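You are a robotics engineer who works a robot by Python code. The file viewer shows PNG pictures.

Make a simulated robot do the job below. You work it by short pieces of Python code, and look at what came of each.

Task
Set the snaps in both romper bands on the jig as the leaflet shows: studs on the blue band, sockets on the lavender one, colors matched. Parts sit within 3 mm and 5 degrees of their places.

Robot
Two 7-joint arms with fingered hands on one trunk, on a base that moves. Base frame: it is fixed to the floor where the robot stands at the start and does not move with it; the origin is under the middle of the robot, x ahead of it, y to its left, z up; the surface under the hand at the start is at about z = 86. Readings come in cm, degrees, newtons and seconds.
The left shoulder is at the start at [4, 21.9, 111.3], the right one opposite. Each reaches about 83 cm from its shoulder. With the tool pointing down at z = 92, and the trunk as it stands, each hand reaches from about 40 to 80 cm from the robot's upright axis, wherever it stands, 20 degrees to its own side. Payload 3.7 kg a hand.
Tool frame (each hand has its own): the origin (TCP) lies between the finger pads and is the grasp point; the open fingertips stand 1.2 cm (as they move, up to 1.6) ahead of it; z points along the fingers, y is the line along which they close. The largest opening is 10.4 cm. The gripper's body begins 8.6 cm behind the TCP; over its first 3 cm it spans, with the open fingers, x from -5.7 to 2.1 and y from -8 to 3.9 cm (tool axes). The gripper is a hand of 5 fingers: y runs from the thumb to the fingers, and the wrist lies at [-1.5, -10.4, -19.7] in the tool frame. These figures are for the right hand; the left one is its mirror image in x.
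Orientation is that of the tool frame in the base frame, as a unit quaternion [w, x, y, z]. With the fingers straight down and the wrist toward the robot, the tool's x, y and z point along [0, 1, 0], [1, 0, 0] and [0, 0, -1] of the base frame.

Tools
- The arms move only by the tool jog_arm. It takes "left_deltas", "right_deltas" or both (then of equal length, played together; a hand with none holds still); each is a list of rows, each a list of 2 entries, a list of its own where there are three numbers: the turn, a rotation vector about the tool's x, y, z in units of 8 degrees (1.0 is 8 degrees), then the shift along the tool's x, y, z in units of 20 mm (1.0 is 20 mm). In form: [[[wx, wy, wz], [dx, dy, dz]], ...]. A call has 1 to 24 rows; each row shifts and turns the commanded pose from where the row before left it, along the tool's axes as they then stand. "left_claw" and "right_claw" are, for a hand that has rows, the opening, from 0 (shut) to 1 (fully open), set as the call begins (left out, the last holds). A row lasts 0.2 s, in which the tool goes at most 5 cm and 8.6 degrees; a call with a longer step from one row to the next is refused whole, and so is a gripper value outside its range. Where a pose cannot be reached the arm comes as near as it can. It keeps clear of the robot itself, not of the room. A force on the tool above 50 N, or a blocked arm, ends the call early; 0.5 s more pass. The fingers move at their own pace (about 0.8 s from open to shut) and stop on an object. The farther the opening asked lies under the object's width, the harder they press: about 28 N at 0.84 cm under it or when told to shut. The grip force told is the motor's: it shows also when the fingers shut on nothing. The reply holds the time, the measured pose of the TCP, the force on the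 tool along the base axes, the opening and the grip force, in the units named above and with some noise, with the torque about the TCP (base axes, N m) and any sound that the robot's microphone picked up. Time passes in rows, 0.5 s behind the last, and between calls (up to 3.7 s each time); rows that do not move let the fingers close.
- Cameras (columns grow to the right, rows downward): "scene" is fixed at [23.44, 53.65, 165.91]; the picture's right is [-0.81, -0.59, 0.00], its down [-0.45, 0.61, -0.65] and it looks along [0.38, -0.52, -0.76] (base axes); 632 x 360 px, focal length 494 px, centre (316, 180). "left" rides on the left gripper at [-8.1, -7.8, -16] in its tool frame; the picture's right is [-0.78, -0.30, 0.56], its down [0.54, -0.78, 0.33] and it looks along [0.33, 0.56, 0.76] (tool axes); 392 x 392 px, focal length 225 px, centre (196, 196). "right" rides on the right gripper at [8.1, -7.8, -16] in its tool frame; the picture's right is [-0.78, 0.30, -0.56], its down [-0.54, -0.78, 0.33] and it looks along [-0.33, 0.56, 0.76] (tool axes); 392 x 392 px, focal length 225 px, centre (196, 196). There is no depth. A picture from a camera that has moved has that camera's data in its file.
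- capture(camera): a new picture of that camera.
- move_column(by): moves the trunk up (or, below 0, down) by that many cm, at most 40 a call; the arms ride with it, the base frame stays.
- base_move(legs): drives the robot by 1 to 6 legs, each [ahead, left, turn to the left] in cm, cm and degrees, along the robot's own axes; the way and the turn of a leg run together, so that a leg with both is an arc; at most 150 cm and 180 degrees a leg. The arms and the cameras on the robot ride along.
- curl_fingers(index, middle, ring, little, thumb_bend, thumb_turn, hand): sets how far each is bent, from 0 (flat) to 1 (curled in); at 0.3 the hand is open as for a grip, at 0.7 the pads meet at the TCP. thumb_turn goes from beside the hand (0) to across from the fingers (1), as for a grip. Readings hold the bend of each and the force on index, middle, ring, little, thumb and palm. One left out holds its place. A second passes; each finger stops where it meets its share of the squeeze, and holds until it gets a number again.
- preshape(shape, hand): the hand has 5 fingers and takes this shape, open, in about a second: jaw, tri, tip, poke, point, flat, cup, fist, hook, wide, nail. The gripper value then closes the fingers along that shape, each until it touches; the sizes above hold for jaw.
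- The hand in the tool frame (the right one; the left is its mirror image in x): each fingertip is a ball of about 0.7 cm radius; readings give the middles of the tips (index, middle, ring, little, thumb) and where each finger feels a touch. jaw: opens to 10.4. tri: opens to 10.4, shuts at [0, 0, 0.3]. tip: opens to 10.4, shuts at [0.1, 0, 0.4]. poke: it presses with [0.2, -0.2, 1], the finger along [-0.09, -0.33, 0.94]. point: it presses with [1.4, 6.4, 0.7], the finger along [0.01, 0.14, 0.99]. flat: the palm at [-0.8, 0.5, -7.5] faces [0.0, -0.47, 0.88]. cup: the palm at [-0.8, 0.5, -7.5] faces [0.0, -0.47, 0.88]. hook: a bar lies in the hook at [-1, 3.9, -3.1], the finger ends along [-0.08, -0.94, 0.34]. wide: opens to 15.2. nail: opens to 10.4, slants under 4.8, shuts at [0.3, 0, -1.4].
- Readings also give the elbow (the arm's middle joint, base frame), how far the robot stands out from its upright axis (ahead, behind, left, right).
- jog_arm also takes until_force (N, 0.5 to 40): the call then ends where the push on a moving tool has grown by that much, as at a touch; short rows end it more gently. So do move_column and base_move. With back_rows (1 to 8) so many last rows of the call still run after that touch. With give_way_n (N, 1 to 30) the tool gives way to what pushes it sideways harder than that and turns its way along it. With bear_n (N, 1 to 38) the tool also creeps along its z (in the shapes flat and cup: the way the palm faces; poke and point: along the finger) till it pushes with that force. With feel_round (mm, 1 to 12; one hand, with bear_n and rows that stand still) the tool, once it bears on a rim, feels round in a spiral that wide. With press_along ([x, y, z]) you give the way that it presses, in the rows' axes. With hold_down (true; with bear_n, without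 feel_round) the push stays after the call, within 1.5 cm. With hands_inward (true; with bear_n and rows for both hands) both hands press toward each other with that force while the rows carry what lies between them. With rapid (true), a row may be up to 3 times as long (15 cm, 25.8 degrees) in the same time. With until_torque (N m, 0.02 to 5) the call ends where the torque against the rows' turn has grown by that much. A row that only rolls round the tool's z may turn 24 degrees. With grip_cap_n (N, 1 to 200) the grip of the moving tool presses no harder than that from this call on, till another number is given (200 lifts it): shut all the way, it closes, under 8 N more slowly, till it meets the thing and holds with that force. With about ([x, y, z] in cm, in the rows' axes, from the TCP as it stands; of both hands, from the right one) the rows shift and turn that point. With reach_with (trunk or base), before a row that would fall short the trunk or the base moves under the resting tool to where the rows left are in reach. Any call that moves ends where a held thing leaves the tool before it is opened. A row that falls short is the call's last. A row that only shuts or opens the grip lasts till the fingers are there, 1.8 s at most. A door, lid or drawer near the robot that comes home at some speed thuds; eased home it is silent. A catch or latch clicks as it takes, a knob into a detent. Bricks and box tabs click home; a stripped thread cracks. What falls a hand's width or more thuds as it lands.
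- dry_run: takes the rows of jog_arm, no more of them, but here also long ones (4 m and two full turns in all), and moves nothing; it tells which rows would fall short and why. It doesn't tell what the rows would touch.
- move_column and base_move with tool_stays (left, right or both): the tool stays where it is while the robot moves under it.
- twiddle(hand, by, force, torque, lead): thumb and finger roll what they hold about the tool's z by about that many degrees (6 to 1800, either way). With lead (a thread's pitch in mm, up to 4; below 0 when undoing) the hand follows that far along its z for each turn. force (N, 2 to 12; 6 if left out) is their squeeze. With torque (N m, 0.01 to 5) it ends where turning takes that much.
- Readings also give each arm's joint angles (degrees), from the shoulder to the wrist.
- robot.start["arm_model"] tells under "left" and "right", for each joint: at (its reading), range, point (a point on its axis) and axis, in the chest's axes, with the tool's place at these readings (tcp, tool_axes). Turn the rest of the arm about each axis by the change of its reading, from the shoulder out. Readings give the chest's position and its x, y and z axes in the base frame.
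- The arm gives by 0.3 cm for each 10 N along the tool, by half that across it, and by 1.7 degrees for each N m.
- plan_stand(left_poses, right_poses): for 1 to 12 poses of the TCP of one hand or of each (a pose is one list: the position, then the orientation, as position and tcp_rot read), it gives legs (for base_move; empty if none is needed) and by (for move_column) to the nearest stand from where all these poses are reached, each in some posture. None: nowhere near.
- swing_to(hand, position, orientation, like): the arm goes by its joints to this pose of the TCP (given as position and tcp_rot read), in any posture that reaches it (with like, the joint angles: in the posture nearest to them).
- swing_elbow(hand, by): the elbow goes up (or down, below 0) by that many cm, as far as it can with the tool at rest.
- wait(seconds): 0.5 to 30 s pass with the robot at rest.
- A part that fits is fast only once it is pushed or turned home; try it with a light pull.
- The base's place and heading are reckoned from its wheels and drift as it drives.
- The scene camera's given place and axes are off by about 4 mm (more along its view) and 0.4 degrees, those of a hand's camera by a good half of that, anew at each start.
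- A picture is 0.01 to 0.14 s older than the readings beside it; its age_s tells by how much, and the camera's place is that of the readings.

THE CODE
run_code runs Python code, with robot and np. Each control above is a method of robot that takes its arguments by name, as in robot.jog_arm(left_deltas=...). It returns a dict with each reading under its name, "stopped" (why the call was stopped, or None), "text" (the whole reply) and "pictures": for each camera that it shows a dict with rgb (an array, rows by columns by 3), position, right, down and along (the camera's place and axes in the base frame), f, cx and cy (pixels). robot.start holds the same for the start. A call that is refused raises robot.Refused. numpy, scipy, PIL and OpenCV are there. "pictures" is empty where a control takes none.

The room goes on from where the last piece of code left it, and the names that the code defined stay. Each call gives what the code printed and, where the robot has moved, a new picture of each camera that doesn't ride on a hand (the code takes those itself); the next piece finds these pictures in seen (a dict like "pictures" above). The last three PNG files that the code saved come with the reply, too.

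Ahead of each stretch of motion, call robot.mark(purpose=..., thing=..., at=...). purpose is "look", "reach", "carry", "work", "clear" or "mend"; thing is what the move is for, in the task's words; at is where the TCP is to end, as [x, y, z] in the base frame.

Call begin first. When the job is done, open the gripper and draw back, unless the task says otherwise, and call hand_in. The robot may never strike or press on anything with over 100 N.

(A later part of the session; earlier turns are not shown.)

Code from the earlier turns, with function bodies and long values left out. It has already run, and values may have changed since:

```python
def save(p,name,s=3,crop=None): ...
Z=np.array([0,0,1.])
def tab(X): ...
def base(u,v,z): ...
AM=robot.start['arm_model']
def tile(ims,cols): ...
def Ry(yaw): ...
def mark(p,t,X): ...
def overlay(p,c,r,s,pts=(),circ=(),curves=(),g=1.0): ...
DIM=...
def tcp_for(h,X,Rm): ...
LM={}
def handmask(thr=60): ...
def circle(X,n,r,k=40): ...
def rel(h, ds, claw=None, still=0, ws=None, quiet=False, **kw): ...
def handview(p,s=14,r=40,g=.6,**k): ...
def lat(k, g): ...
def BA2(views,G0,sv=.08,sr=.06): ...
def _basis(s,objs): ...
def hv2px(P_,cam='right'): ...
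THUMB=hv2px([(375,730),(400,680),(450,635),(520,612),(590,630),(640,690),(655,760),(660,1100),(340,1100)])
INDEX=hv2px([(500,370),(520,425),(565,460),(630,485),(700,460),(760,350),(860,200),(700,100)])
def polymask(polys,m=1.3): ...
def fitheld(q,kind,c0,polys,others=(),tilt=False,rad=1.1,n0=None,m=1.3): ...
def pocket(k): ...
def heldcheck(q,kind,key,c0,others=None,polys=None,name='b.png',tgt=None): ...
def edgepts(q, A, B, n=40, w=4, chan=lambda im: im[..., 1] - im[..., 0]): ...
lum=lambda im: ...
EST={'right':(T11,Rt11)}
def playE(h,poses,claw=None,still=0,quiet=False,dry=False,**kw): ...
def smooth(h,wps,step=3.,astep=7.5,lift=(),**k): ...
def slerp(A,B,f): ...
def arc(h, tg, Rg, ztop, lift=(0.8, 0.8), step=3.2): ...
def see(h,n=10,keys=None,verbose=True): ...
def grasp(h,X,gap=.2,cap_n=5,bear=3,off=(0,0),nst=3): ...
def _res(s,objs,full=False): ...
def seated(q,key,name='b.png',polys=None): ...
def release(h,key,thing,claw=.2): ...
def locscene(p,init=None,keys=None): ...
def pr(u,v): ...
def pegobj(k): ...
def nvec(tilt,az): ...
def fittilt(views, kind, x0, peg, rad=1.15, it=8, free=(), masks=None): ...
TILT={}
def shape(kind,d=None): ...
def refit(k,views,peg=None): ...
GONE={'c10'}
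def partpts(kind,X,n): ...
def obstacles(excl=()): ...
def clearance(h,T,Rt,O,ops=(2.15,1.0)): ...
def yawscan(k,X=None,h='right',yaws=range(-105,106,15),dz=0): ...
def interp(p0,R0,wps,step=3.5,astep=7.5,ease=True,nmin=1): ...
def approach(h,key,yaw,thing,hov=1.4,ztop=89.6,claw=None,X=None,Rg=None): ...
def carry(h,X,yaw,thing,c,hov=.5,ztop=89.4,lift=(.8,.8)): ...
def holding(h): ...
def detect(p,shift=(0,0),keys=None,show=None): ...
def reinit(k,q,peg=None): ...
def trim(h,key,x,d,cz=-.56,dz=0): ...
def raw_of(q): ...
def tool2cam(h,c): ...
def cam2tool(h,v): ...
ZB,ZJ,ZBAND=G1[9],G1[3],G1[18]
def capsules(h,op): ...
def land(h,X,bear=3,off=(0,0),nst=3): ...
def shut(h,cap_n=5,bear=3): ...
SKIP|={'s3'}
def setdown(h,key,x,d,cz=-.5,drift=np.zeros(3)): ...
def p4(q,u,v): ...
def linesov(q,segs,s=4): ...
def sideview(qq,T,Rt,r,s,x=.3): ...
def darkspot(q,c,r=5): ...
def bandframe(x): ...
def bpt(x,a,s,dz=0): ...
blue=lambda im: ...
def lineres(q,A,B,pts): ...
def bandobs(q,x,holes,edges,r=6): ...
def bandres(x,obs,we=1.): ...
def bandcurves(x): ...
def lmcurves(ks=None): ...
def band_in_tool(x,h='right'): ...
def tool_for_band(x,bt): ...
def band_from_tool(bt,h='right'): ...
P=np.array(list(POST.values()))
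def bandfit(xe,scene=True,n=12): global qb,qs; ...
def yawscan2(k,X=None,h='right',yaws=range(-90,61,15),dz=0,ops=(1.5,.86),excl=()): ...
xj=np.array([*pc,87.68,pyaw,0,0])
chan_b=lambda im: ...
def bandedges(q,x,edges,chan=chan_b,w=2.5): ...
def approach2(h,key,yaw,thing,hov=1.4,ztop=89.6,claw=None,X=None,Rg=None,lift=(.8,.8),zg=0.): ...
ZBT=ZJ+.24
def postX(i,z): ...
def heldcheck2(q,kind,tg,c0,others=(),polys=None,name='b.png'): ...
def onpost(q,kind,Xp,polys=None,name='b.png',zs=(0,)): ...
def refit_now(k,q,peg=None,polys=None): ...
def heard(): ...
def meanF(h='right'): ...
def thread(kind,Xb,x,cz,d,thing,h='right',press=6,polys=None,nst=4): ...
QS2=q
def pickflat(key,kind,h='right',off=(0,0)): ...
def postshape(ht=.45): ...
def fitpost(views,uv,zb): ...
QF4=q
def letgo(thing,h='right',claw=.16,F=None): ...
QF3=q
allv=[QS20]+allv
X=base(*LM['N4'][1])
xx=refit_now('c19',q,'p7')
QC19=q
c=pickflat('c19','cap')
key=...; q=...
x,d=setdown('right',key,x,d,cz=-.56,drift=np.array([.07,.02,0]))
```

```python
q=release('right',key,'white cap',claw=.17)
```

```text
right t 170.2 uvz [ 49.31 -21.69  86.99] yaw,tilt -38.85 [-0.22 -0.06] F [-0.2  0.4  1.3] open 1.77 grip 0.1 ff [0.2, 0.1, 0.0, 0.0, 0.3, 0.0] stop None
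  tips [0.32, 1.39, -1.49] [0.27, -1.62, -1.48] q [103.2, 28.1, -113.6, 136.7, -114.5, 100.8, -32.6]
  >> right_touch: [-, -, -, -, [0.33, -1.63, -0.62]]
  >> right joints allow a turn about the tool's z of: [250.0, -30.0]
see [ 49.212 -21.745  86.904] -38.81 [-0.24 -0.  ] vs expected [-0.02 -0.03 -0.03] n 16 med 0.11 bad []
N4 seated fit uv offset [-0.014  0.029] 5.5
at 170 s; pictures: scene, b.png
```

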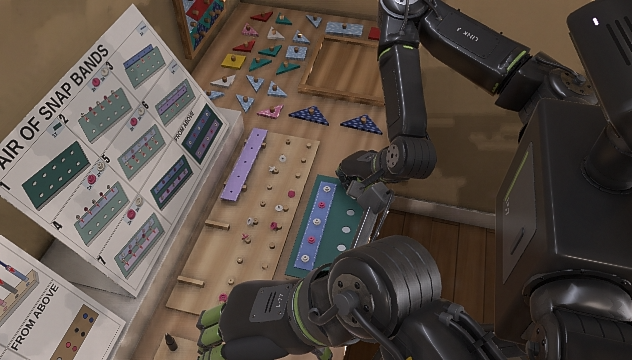

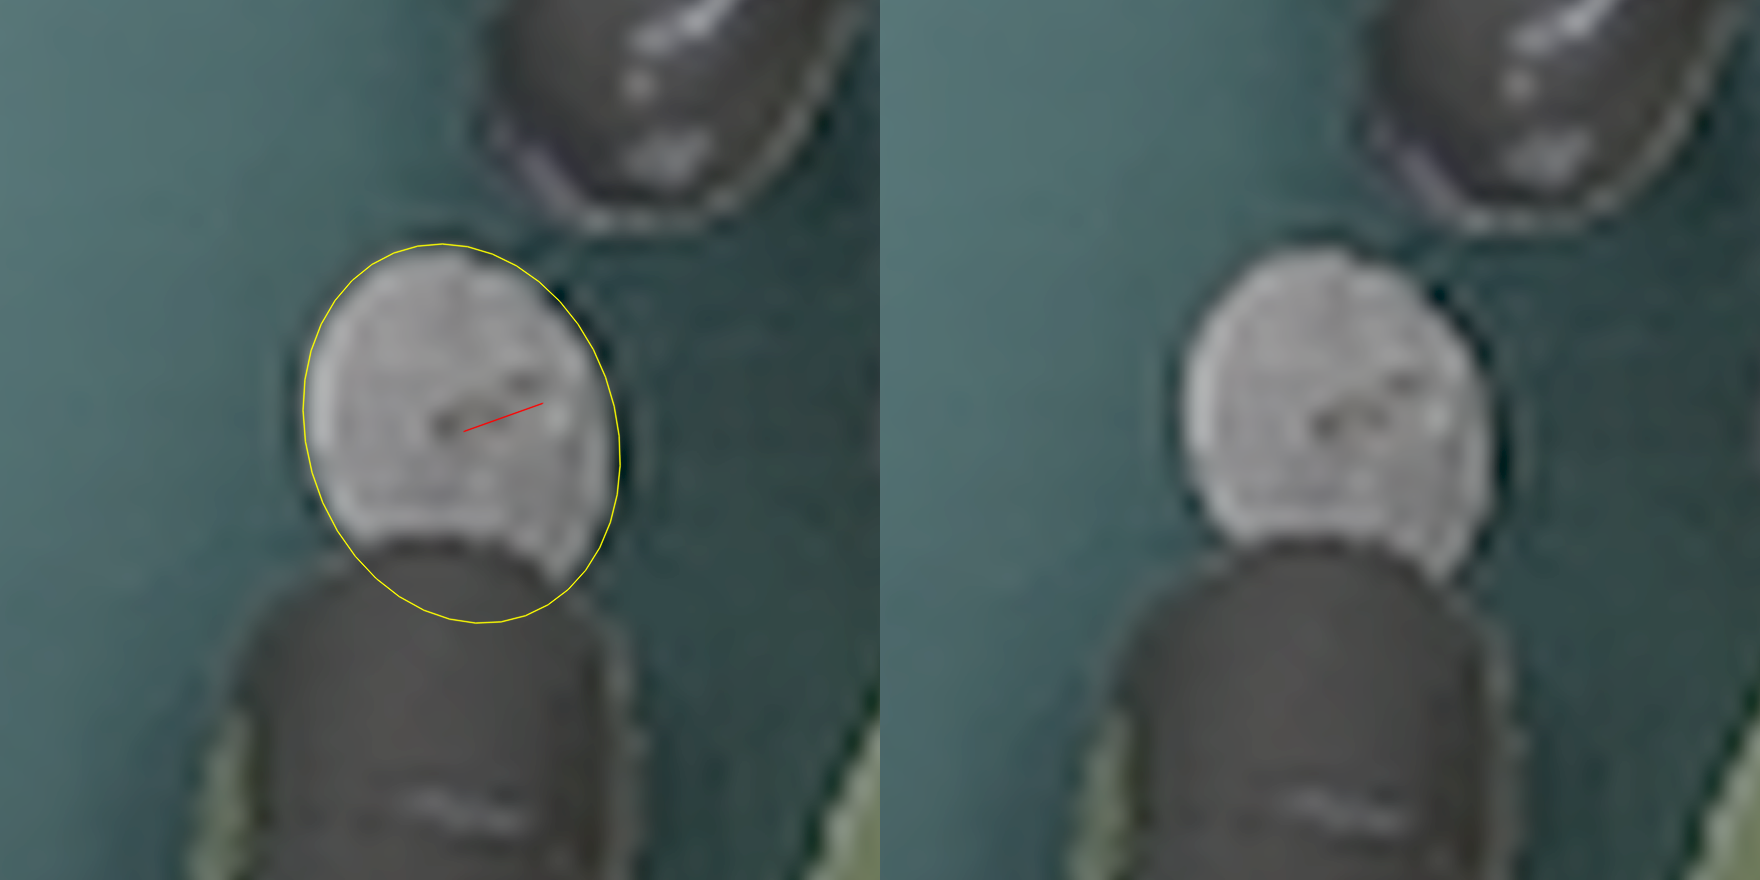

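```python
NOFF={'N4':np.array([-.014,.029])}
_obst=obstacles
def obstacles(excl=()):
    O=_obst(excl)
    for nm,c in(('Bbar',(73.83,-2.03)),('Lbar',(73.656,-24.63))):
        O[nm]=np.array([base(c[0]+a,c[1]+b0+b,z) for a in np.arange(-2.45,2.46,.35) for b0 in(-6.3,6.3) for b in(-.4,0,.4) for z in(87.,87.4,87.8)])
    O.pop('Bpost',None);O.pop('Lpost',None)
    O['blue']=np.array([bpt(xj,a,s) for a in np.arange(-1.7,1.71,.34) for s in np.arange(-10.4,10.41,.4)])
    return O
def leanplan(k,yaws,shift=1.5,h='right'):
    kind,x,peg=TILT[k];D=DIM[kind];n=nvec(x[3],x[4]);t=D['t'] if kind=='cap' else D['h']
    C=base(x[0],x[1],ZB+x[2])+n*t/2;az=base(np.cos(np.radians(x[4])),np.sin(np.radians(x[4])),0)
    Xp=C-Z*.1;Xf=base(*LM[peg][1])+az*shift
    O=obstacles((k,));print(k,'pinch',tab(Xp).round(2),'peg dist',np.linalg.norm((C-base(*LM[peg][1]))[:2]).round(2),'flat',tab(Xf).round(2),'ideal',round((x[4]+90+135)%180-135,1))
    for y in yaws:
        a=clearance(h,tcp_for(h,Xp,Ry(y)),Ry(y),O,(1.8,.95));b=clearance(h,tcp_for(h,Xf,Ry(y)),Ry(y),O,(1.5,.95))
        t=playE(h,arc(h,tcp_for(h,Xp,Ry(y)),Ry(y),89.4),dry=True)
        print('  yaw',y,round(a[0],2),a[1],round(b[0],2),b[1],t.split('\n')[0][:110])
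allv=[QC19]+allv
for k in('c8','c18'):
    kind,x0,peg=TILT[k];x_,e,v=fittilt(allv,kind,x0,peg);print(k,x_.round(2),round(e,1),len(v));TILT[k][1]=x_
leanplan('c8',(-105,-95,-85));leanplan('c18',(0,10,20,30));leanplan('c4',(40,50,55,-120))
leanplan('k16',(-72,-62,-52));leanplan('k5',(-77,-67,-57));leanplan('k9',(10,20,30))
```

```text
c8 [ 67.72 -24.71   0.5   46.17 -14.13] 6.4 4
c18 [ 61.97 -19.23   0.54  55.92 100.91] 4.7 5
c8 pinch [ 67.79 -24.73  87.09] peg dist 0.97 flat [ 68.29 -24.89  86.61] ideal -104.1
  yaw -105 -0.05 k9 -0.21 k9 every row is in reach
  yaw -95 0.14 k9 0.29 k9 every row is in reach
  yaw -85 0.24 q7 0.35 q7 every row is in reach
c18 pinch [ 61.95 -19.15  87.11] peg dist 0.84 flat [ 61.78 -18.51  86.61] ideal 10.9
  yaw 0 0.28 jig -0.23 jig every row is in reach
  yaw 10 0.28 jig -0.2 jig every row is in reach
  yaw 20 0.26 p6 -0.17 jig every row is in reach
  yaw 30 0.15 p6 -0.01 jig every row is in reach
c4 pinch [67.68 -6.91 87.13] peg dist 0.8 flat [68.15 -7.46 86.61] ideal -128.9
  yaw 40 0.14 q3 0.43 q3 every row is in reach
  yaw 50 0.23 q3 0.21 q4 every row is in reach
  yaw 55 0.28 q3 -0.0 q4 every row is in reach
  yaw -120 0.38 q3 0.13 k5 right hand would fall short: row 14, 15 (row 14: joint 2, 6 at its end (1 is at the shoulder); short by 1.6 cm
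k16 pinch [ 63.16 -10.74  87.18] peg dist 1.05 flat [ 63.46 -10.26  86.61] ideal -61.4
  yaw -72 0.45 p3 -0.18 p3 every row is in reach
  yaw -62 0.35 p4 -0.08 p3 every row is in reach
  yaw -52 0.23 p4 0.31 p3 every row is in reach
k5 pinch [ 67.88 -10.63  87.15] peg dist 1.01 flat [ 68.32 -10.43  86.61] ideal -66.8
  yaw -77 -0.12 c4 -0.62 c4 every row is in reach
  yaw -67 0.19 c4 -0.49 c4 every row is in reach
  yaw -57 0.37 q4 -0.0 c4 every row is in reach
k9 pinch [ 66.43 -28.12  87.11] peg dist 0.98 flat [ 66.26 -27.62  86.61] ideal 21.4
  yaw 10 0.37 q8 -0.02 p8 every row is in reach
  yaw 20 0.47 p8 -0.07 p8 every row is in reach
  yaw 30 0.37 q8 0.18 p8 every row is in reach
at 170 s; pictures: scene
```

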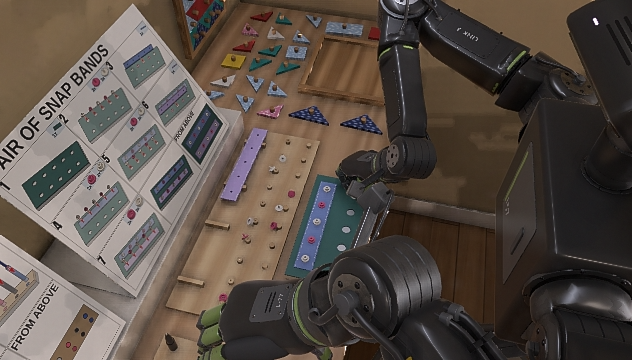

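```python
def leanC(k):
    kind,x,peg=TILT[k];D=DIM[kind];t=D['t'] if kind=='cap' else D['h']
    return base(x[0],x[1],ZB+x[2])+nvec(x[3],x[4])*t/2
def leancurves(k,x=None):
    kind,x0,peg=TILT[k];x=x0 if x is None else x;D=DIM[kind];t=D['t'] if kind=='cap' else D['h'];B_=base(x[0],x[1],ZB+x[2]);n=nvec(x[3],x[4])
    return [(circle(B_+n*t,n,D['r']),(0,255,0)),(circle(B_,n,D['r']),(255,255,0)),(np.array([B_+n*t,B_+n*D['h']]),(255,0,0))]
O=obstacles(('c18',))
for uv in((63.2,-17.9),(63.5,-17.8),(63.0,-18.0)):
    print(uv,[(y,np.round(clearance('right',tcp_for('right',base(*uv,ZB),Ry(y)),Ry(y),O,(1.8,.95))[0],2)) for y in(-5,0,5,11,15)])
k='c18';Xp=leanC(k)-Z*.1
q=approach2('right',k,11,'pink cap',hov=1.3,ztop=89.6,claw=.175,X=Xp)
save(overlay(q,(197,232),35,14,curves=leancurves(k),g=.6),'b.png',1)
```

```text
(63.2, -17.9) [(-5, np.float64(0.57)), (0, np.float64(0.56)), (5, np.float64(0.58)), (11, np.float64(0.58)), (15, np.float64(0.47))]
(63.5, -17.8) [(-5, np.float64(0.84)), (0, np.float64(0.83)), (5, np.float64(0.79)), (11, np.float64(0.61)), (15, np.float64(0.49))]
(63.0, -18.0) [(-5, np.float64(0.38)), (0, np.float64(0.38)), (5, np.float64(0.41)), (11, np.float64(0.47)), (15, np.float64(0.43))]
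right t 173.0 uvz [ 62.23 -19.47  87.98] yaw,tilt 10.66 [ 0.15 -0.18] F [ 1.1 -0.8 -0.2] open 1.78 grip 0.1 ff [0.0, 0.1, 0.1, 0.0, 0.0, 0.1] stop None
  tips [0.3, 1.59, -1.28] [0.28, -1.73, -1.51] q [106.7, 39.4, -117.6, 117.8, -125.9, 58.2, -98.0]
  >> right joints allow a turn about the tool's z of: [310.0, -40.0]
see [ 62.241 -19.493  87.844] 10.57 [ 0.19 -0.28] vs expected [ 0.1  -0.11 -0.07] n 11 med 0.11 bad ['S2']
part in tool [ 0.39 -0.22  0.73]
at 173 s; pictures: scene, a.png, b.png
```

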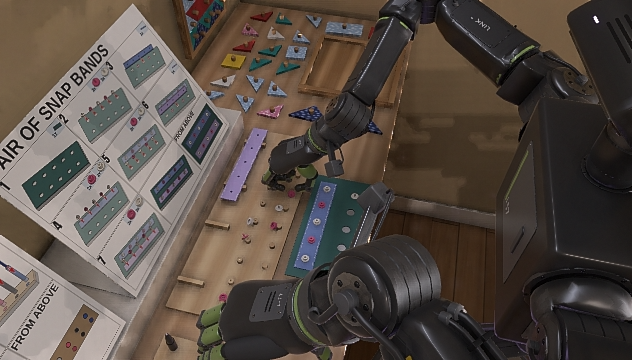

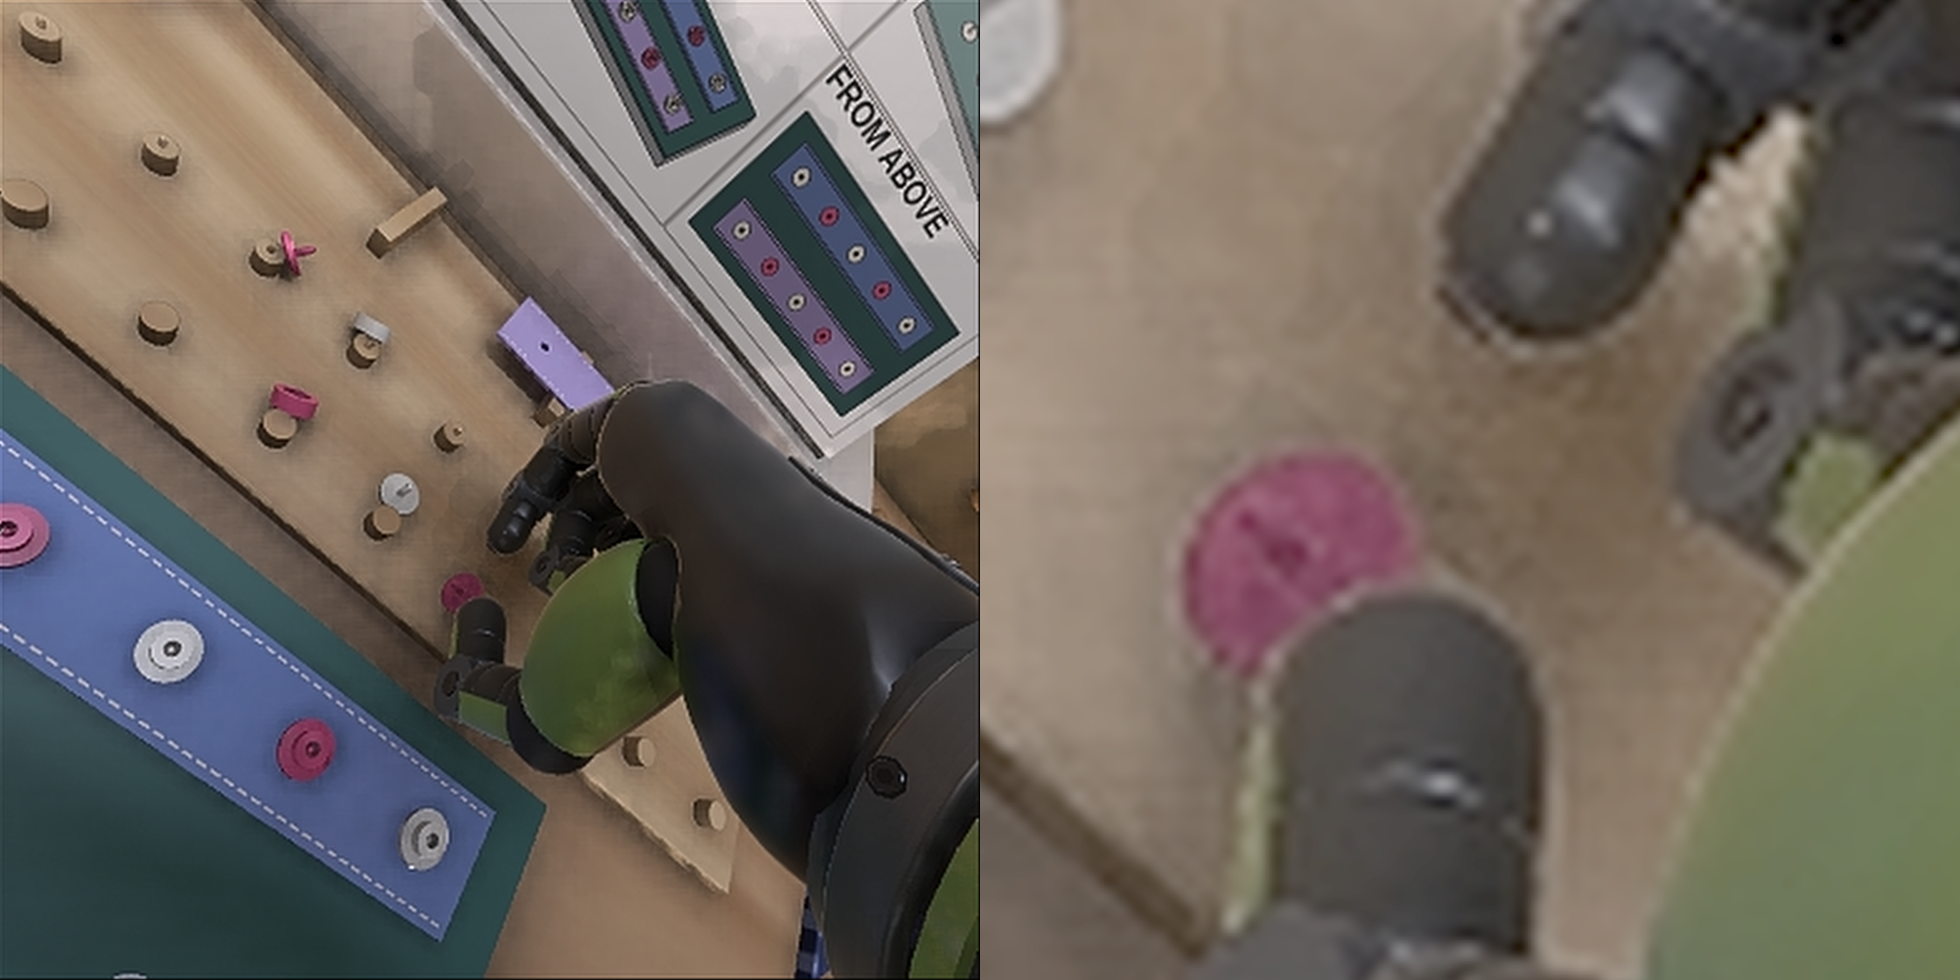

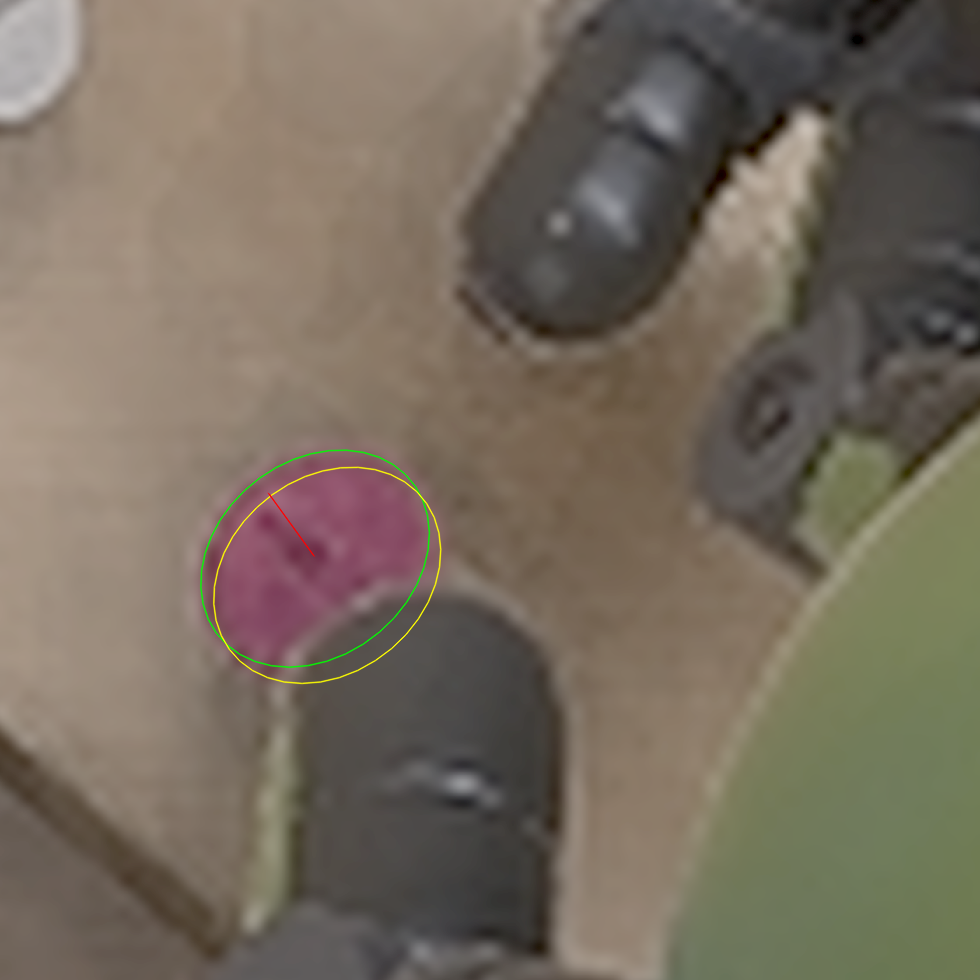

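```python
def tolean(k,h='right',zt=-.55,off=(0,0),xt=.27):
    Xp=leanC(k)-Z*.1;T,Rt=EST[h];d=Rt.T@(Xp-T)-np.array([xt,-.12,zt])+np.r_[off,0]
    rel(h,[(d[0]*.7,d[1]*.7,d[2]*.35),(d[0]*.3,d[1]*.3,d[2]*.4),(0,0,d[2]*.25)],still=1);EST[h]=(T+Rt@d,Rt)
    q=see(h);T,Rt=EST[h];c=Rt.T@(Xp-T);print('part in tool',c.round(2))
    save(overlay(q,(197,232),25,18,curves=leancurves(k),g=.6),'b.png',1);return q,c
q,c=tolean('c18',off=(-.05,.04))
```

```text
right t 174.0 uvz [ 62.13 -19.33  86.57] yaw,tilt 10.5 [ 0.15 -0.18] F [ 0.   0.3 -0.1] open 1.78 grip 0.0 ff [0.1, 0.0, 0.0, 0.1, 0.1, 0.0] stop None
  tips [0.3, 1.59, -1.28] [0.28, -1.73, -1.51] q [104.8, 39.0, -118.1, 117.6, -128.3, 58.0, -96.5]
  >> right joints allow a turn about the tool's z of: [310.0, -30.0]
see [ 62.141 -19.356  86.542] 10.51 [ 0.16 -0.23] vs expected [-0.03  0.08 -0.02] n 10 med 0.14 bad ['S2']
part in tool [ 0.23 -0.14 -0.57]
at 174 s; pictures: scene, b.png
```

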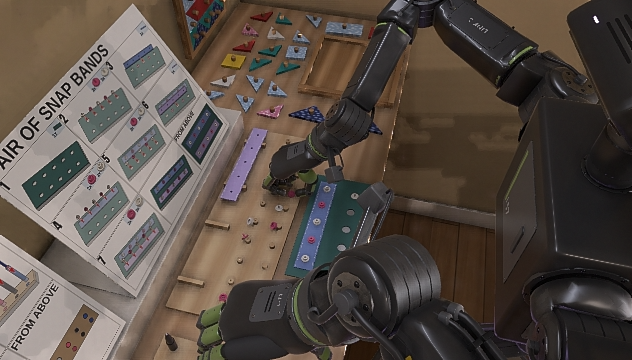

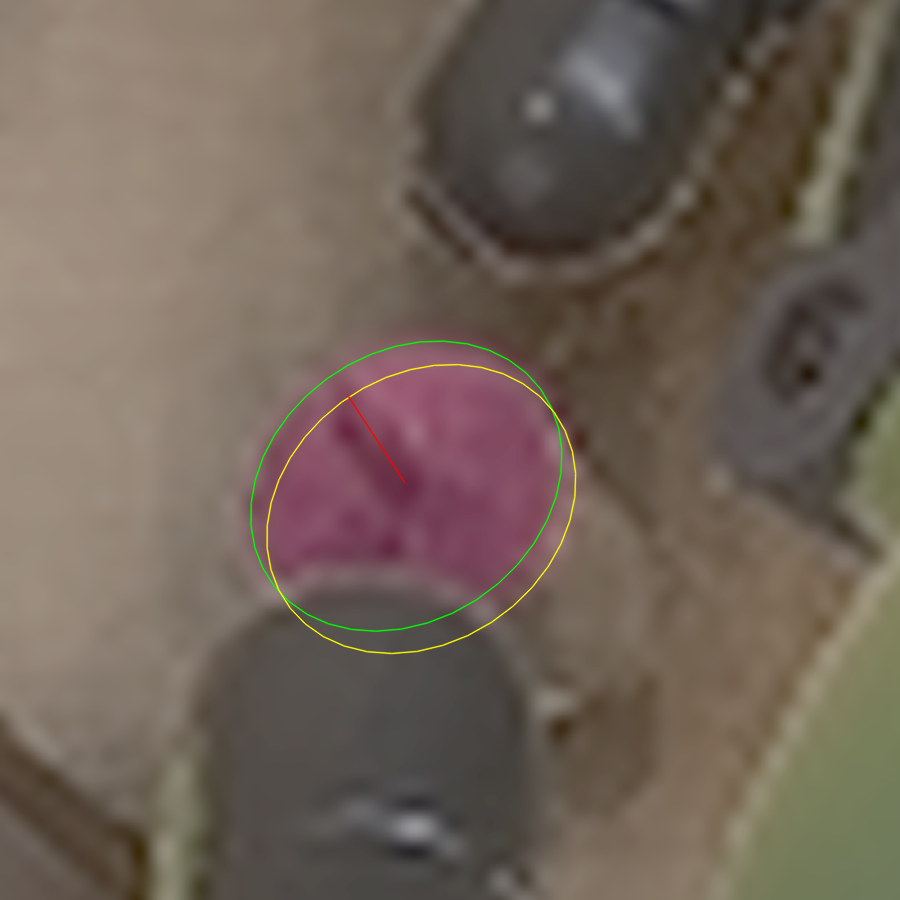

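```python
rel('right',[],still=4,claw=0,grip_cap_n=3.5)
q=see('right')
def fitlean_held(q,kind,x0,peg=None,polys=None):
    x_,e,v=fittilt([q],kind,x0,peg,masks=polymask(polys or [THUMB,INDEX]));print('lean fit',np.round(x_,2),round(e,1));return x_,v
x_,v=fitlean_held(q,'cap',TILT['c18'][1],'p6')
save(tile([overlay(q,(197,232),25,18,curves=leancurves('c18'),g=.6),overlay(q,(197,232),25,18,curves=leancurves('c18',x_),g=.6)],2),'b.png',1)
```

```text
right t 175.4 uvz [ 62.13 -19.33  86.61] yaw,tilt 10.5 [ 0.15 -0.18] F [0.6 1.2 0.4] open 0.88 grip 2.9 ff [2.8, 0.0, 0.2, 0.0, 2.8, 0.0] stop None
  tips [0.38, 1.06, -1.32] [0.25, -1.42, -1.49] q [104.9, 39.0, -118.0, 117.6, -128.3, 58.0, -96.5]
  >> right_touch: [[0.26, 0.66, -0.99], -, -, -, [0.06, -0.89, -0.77]]
  >> right joints allow a turn about the tool's z of: [310.0, -30.0]
see [ 62.132 -19.353  86.589] 10.5 [ 0.18 -0.24] vs expected [-0.01  0.    0.05] n 10 med 0.14 bad ['S2']
lean fit [ 61.98 -19.14   0.44  46.95 108.63] 5.0
at 175 s; pictures: scene, b.png
```

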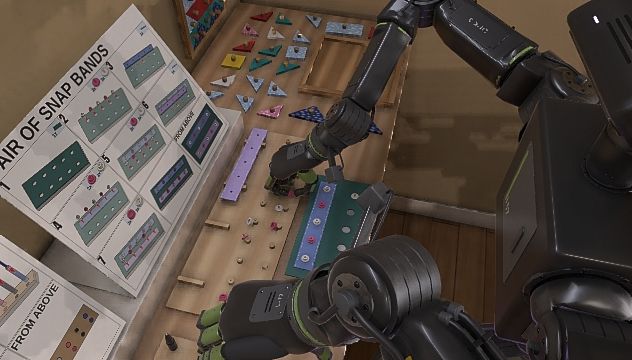

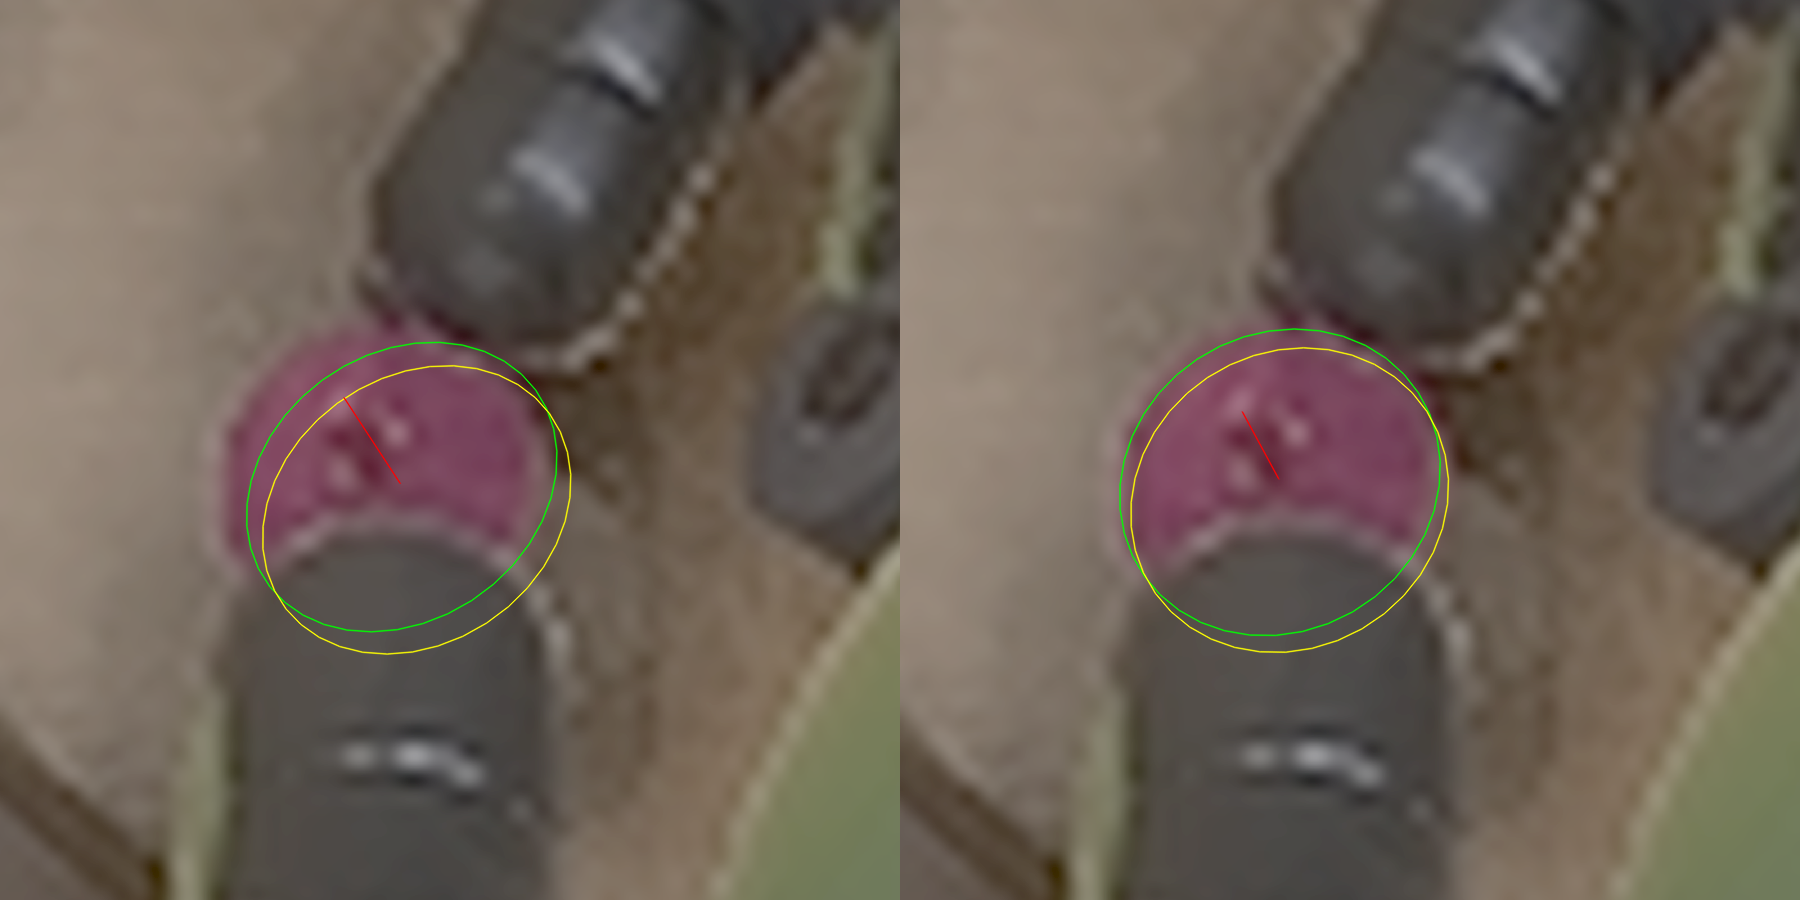

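```python
T,Rt=EST['right'];LH=(Rt.T@(base(x_[0],x_[1],ZB+x_[2])-T),Rt.T@nvec(x_[3],x_[4]))
dv=lambda u,v,z:base(u,v,z)
poses=[(T+dv(*a),Rt) for a in((-.02,.15,.12),(.15,.65,.22),(.7,1.2,.22),(1.2,1.42,.13),(1.33,1.47,.05))]
mark('carry','pink cap',T+dv(1.37,1.23,-.5))
playE('right',poses,still=1)
q=see('right');T,Rt=EST['right']
def leanx(LH,h='right'):
    T,Rt=EST[h];B_=tab(T+Rt@LH[0]);n=tab(Rt@LH[1]);return np.array([B_[0],B_[1],B_[2]-ZB,np.degrees(np.arccos(n[2])),np.degrees(np.arctan2(n[1],n[0]))])
xr=leanx(LH);print(xr.round(2));x_,v=fitlean_held(q,'cap',xr)
save(tile([overlay(q,(197,232),25,18,curves=leancurves('c18',xr),g=.6),overlay(q,(197,232),25,18,curves=leancurves('c18',x_),g=.6)],2),'b.png',1)
```

```text
right t 176.7 uvz [ 63.36 -17.77  86.63] yaw,tilt 10.5 [ 0.15 -0.18] F [-0.6  0.7  0.6] open 0.88 grip 3.2 ff [2.5, 0.1, 0.0, 0.0, 2.6, 0.0] stop None
  tips [0.38, 1.06, -1.32] [0.25, -1.42, -1.49] q [104.0, 35.6, -117.0, 113.8, -126.9, 57.7, -97.0]
  >> right_touch: [[0.3, 0.59, -1.02], -, -, -, [0.17, -0.96, -0.86]]
  >> right joints allow a turn about the tool's z of: [310.0, -30.0]
see [ 63.512 -17.841  86.556] 10.57 [ 0.19 -0.27] vs expected [ 0.05  0.04 -0.08] n 12 med 0.16 bad ['S2']
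[ 63.36 -17.63   0.4   46.99 108.69]
lean fit [ 63.48 -17.68   0.23  40.72 111.77] 4.8
at 177 s; pictures: scene, b.png
```

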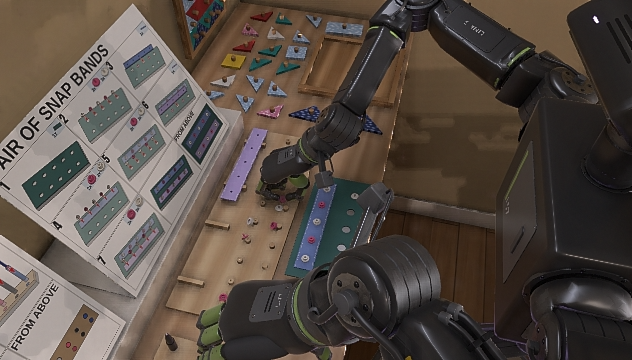

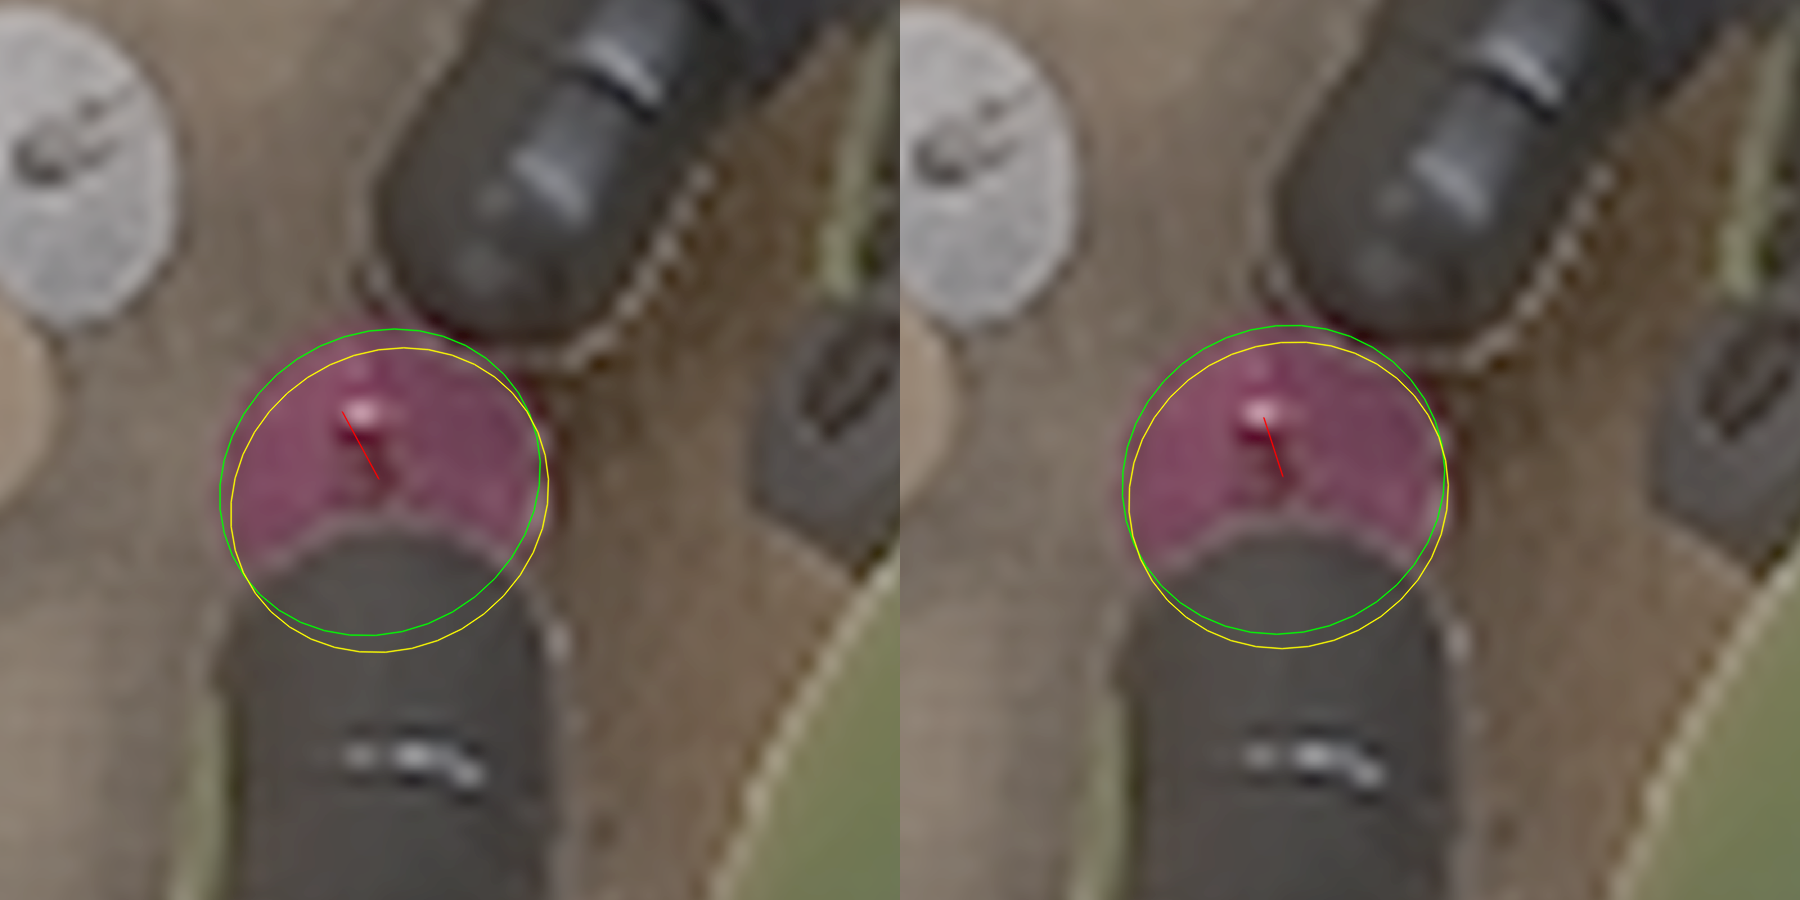

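```python
rel('right',[(-.08,0,.05),(-.07,0,.05),(-.04,0,.05)],still=4,bear_n=2.5)
q=see('right');T,Rt=EST['right'];print('board in tool',T[2]-ZB)
cz=T[2]-ZB
x2,e2,v2=fitheld(q,'cap',(.3,-.14,cz),[THUMB,INDEX],tilt=True);print(x2.round(3),e2)
save(tile([handview(q,s=18,r=25),v2],2),'b.png',1)
```

```text
right t 178.3 uvz [ 63.6  -17.95  86.13] yaw,tilt 10.5 [ 0.15 -0.18] F [-1.9  1.2  1.9] open 0.88 grip 2.8 ff [4.7, 0.0, 0.0, 0.1, 3.5, 0.1] stop None
  tips [0.38, 1.06, -1.32] [0.25, -1.42, -1.49] q [103.4, 35.8, -117.3, 113.5, -127.7, 57.2, -97.0]
  >> right_touch: [[0.33, 0.76, -0.82], -, -, -, [0.33, -0.89, -0.82]]
  >> right joints allow a turn about the tool's z of: [310.0, -30.0]
see [ 63.608 -18.032  86.125] 10.6 [ 0.11 -0.21] vs expected [ 0.1  -0.19 -0.43] n 12 med 0.13 bad ['S2', 'S4']
board in tool -0.4880789739154494
[ 0.378  0.003 -0.07  -0.197] 4.4375887474978954
at 178 s; pictures: scene
```

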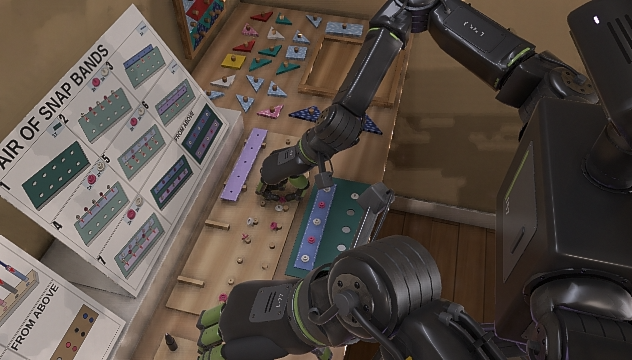

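```python
x1,e1,v1=fitheld(q,'cap',(.3,-.14,cz),[THUMB,INDEX]);print(x1.round(3),e1)
C=T+Rt@np.array([*x1,cz])
cs=[(circle(C+Z*.21,Z,.755),(0,255,0)),(np.array([C+Z*.21,C+Z*.97]),(255,0,0))]
save(tile([handview(q,s=18,r=25),handview(q,s=18,r=25,curves=cs)],2),'b.png',1)
```

```text
[ 0.346 -0.106] 4.461482528178321
at 178 s; pictures: b.png
```

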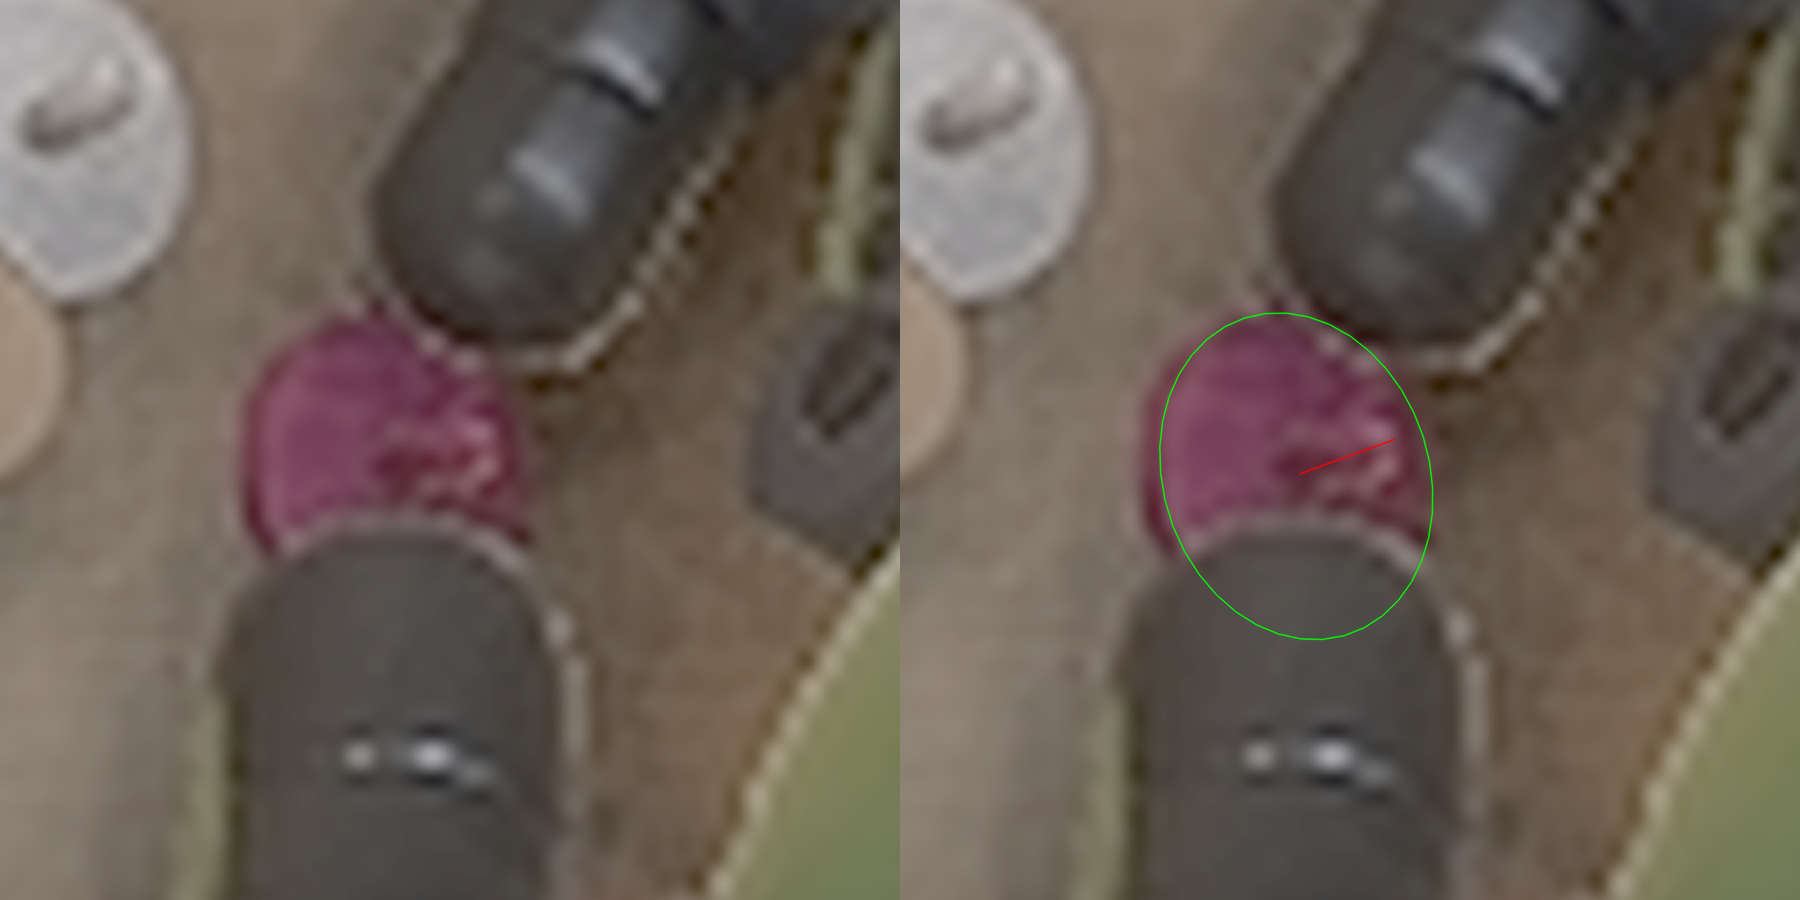

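```python
GONE.add('c18');SKIP.discard('p6');SKIP|={'S2','S4'}
c=np.array([*x1,-.48]);key='N3';SKIP.add(key)
q=carry('right',base(*LM[key][1]),-25,'pink cap',c,hov=.6,ztop=89.5)
x,d=heldcheck(q,'cap',key,c)
```

```text
right t 180.5 uvz [ 49.24 -17.71  87.51] yaw,tilt -24.86 [-0.04  0.11] F [ 0.6  0.2 -0.1] open 0.87 grip 3.4 ff [3.4, 0.0, 0.1, 0.0, 2.3, 0.1] stop None
  tips [0.38, 1.06, -1.32] [0.25, -1.42, -1.49] q [102.7, 24.0, -112.2, 136.8, -119.3, 97.5, -41.0]
  >> right_touch: [[0.19, 0.58, -0.81], -, -, -, [0.29, -0.82, -0.8]]
  >> right joints allow a turn about the tool's z of: [250.0, -90.0]
see [ 49.244 -17.745  87.472] -24.88 [-0.01  0.19] vs expected [-0.08 -0.06 -0.11] n 18 med 0.1 bad []
held [ 0.398 -0.117] 4.7 tilted fit [ 0.347 -0.116  0.148  0.069] 4.7 to target (tool) [0.041 0.062 0.496]
at 181 s; pictures: scene, b.png
```

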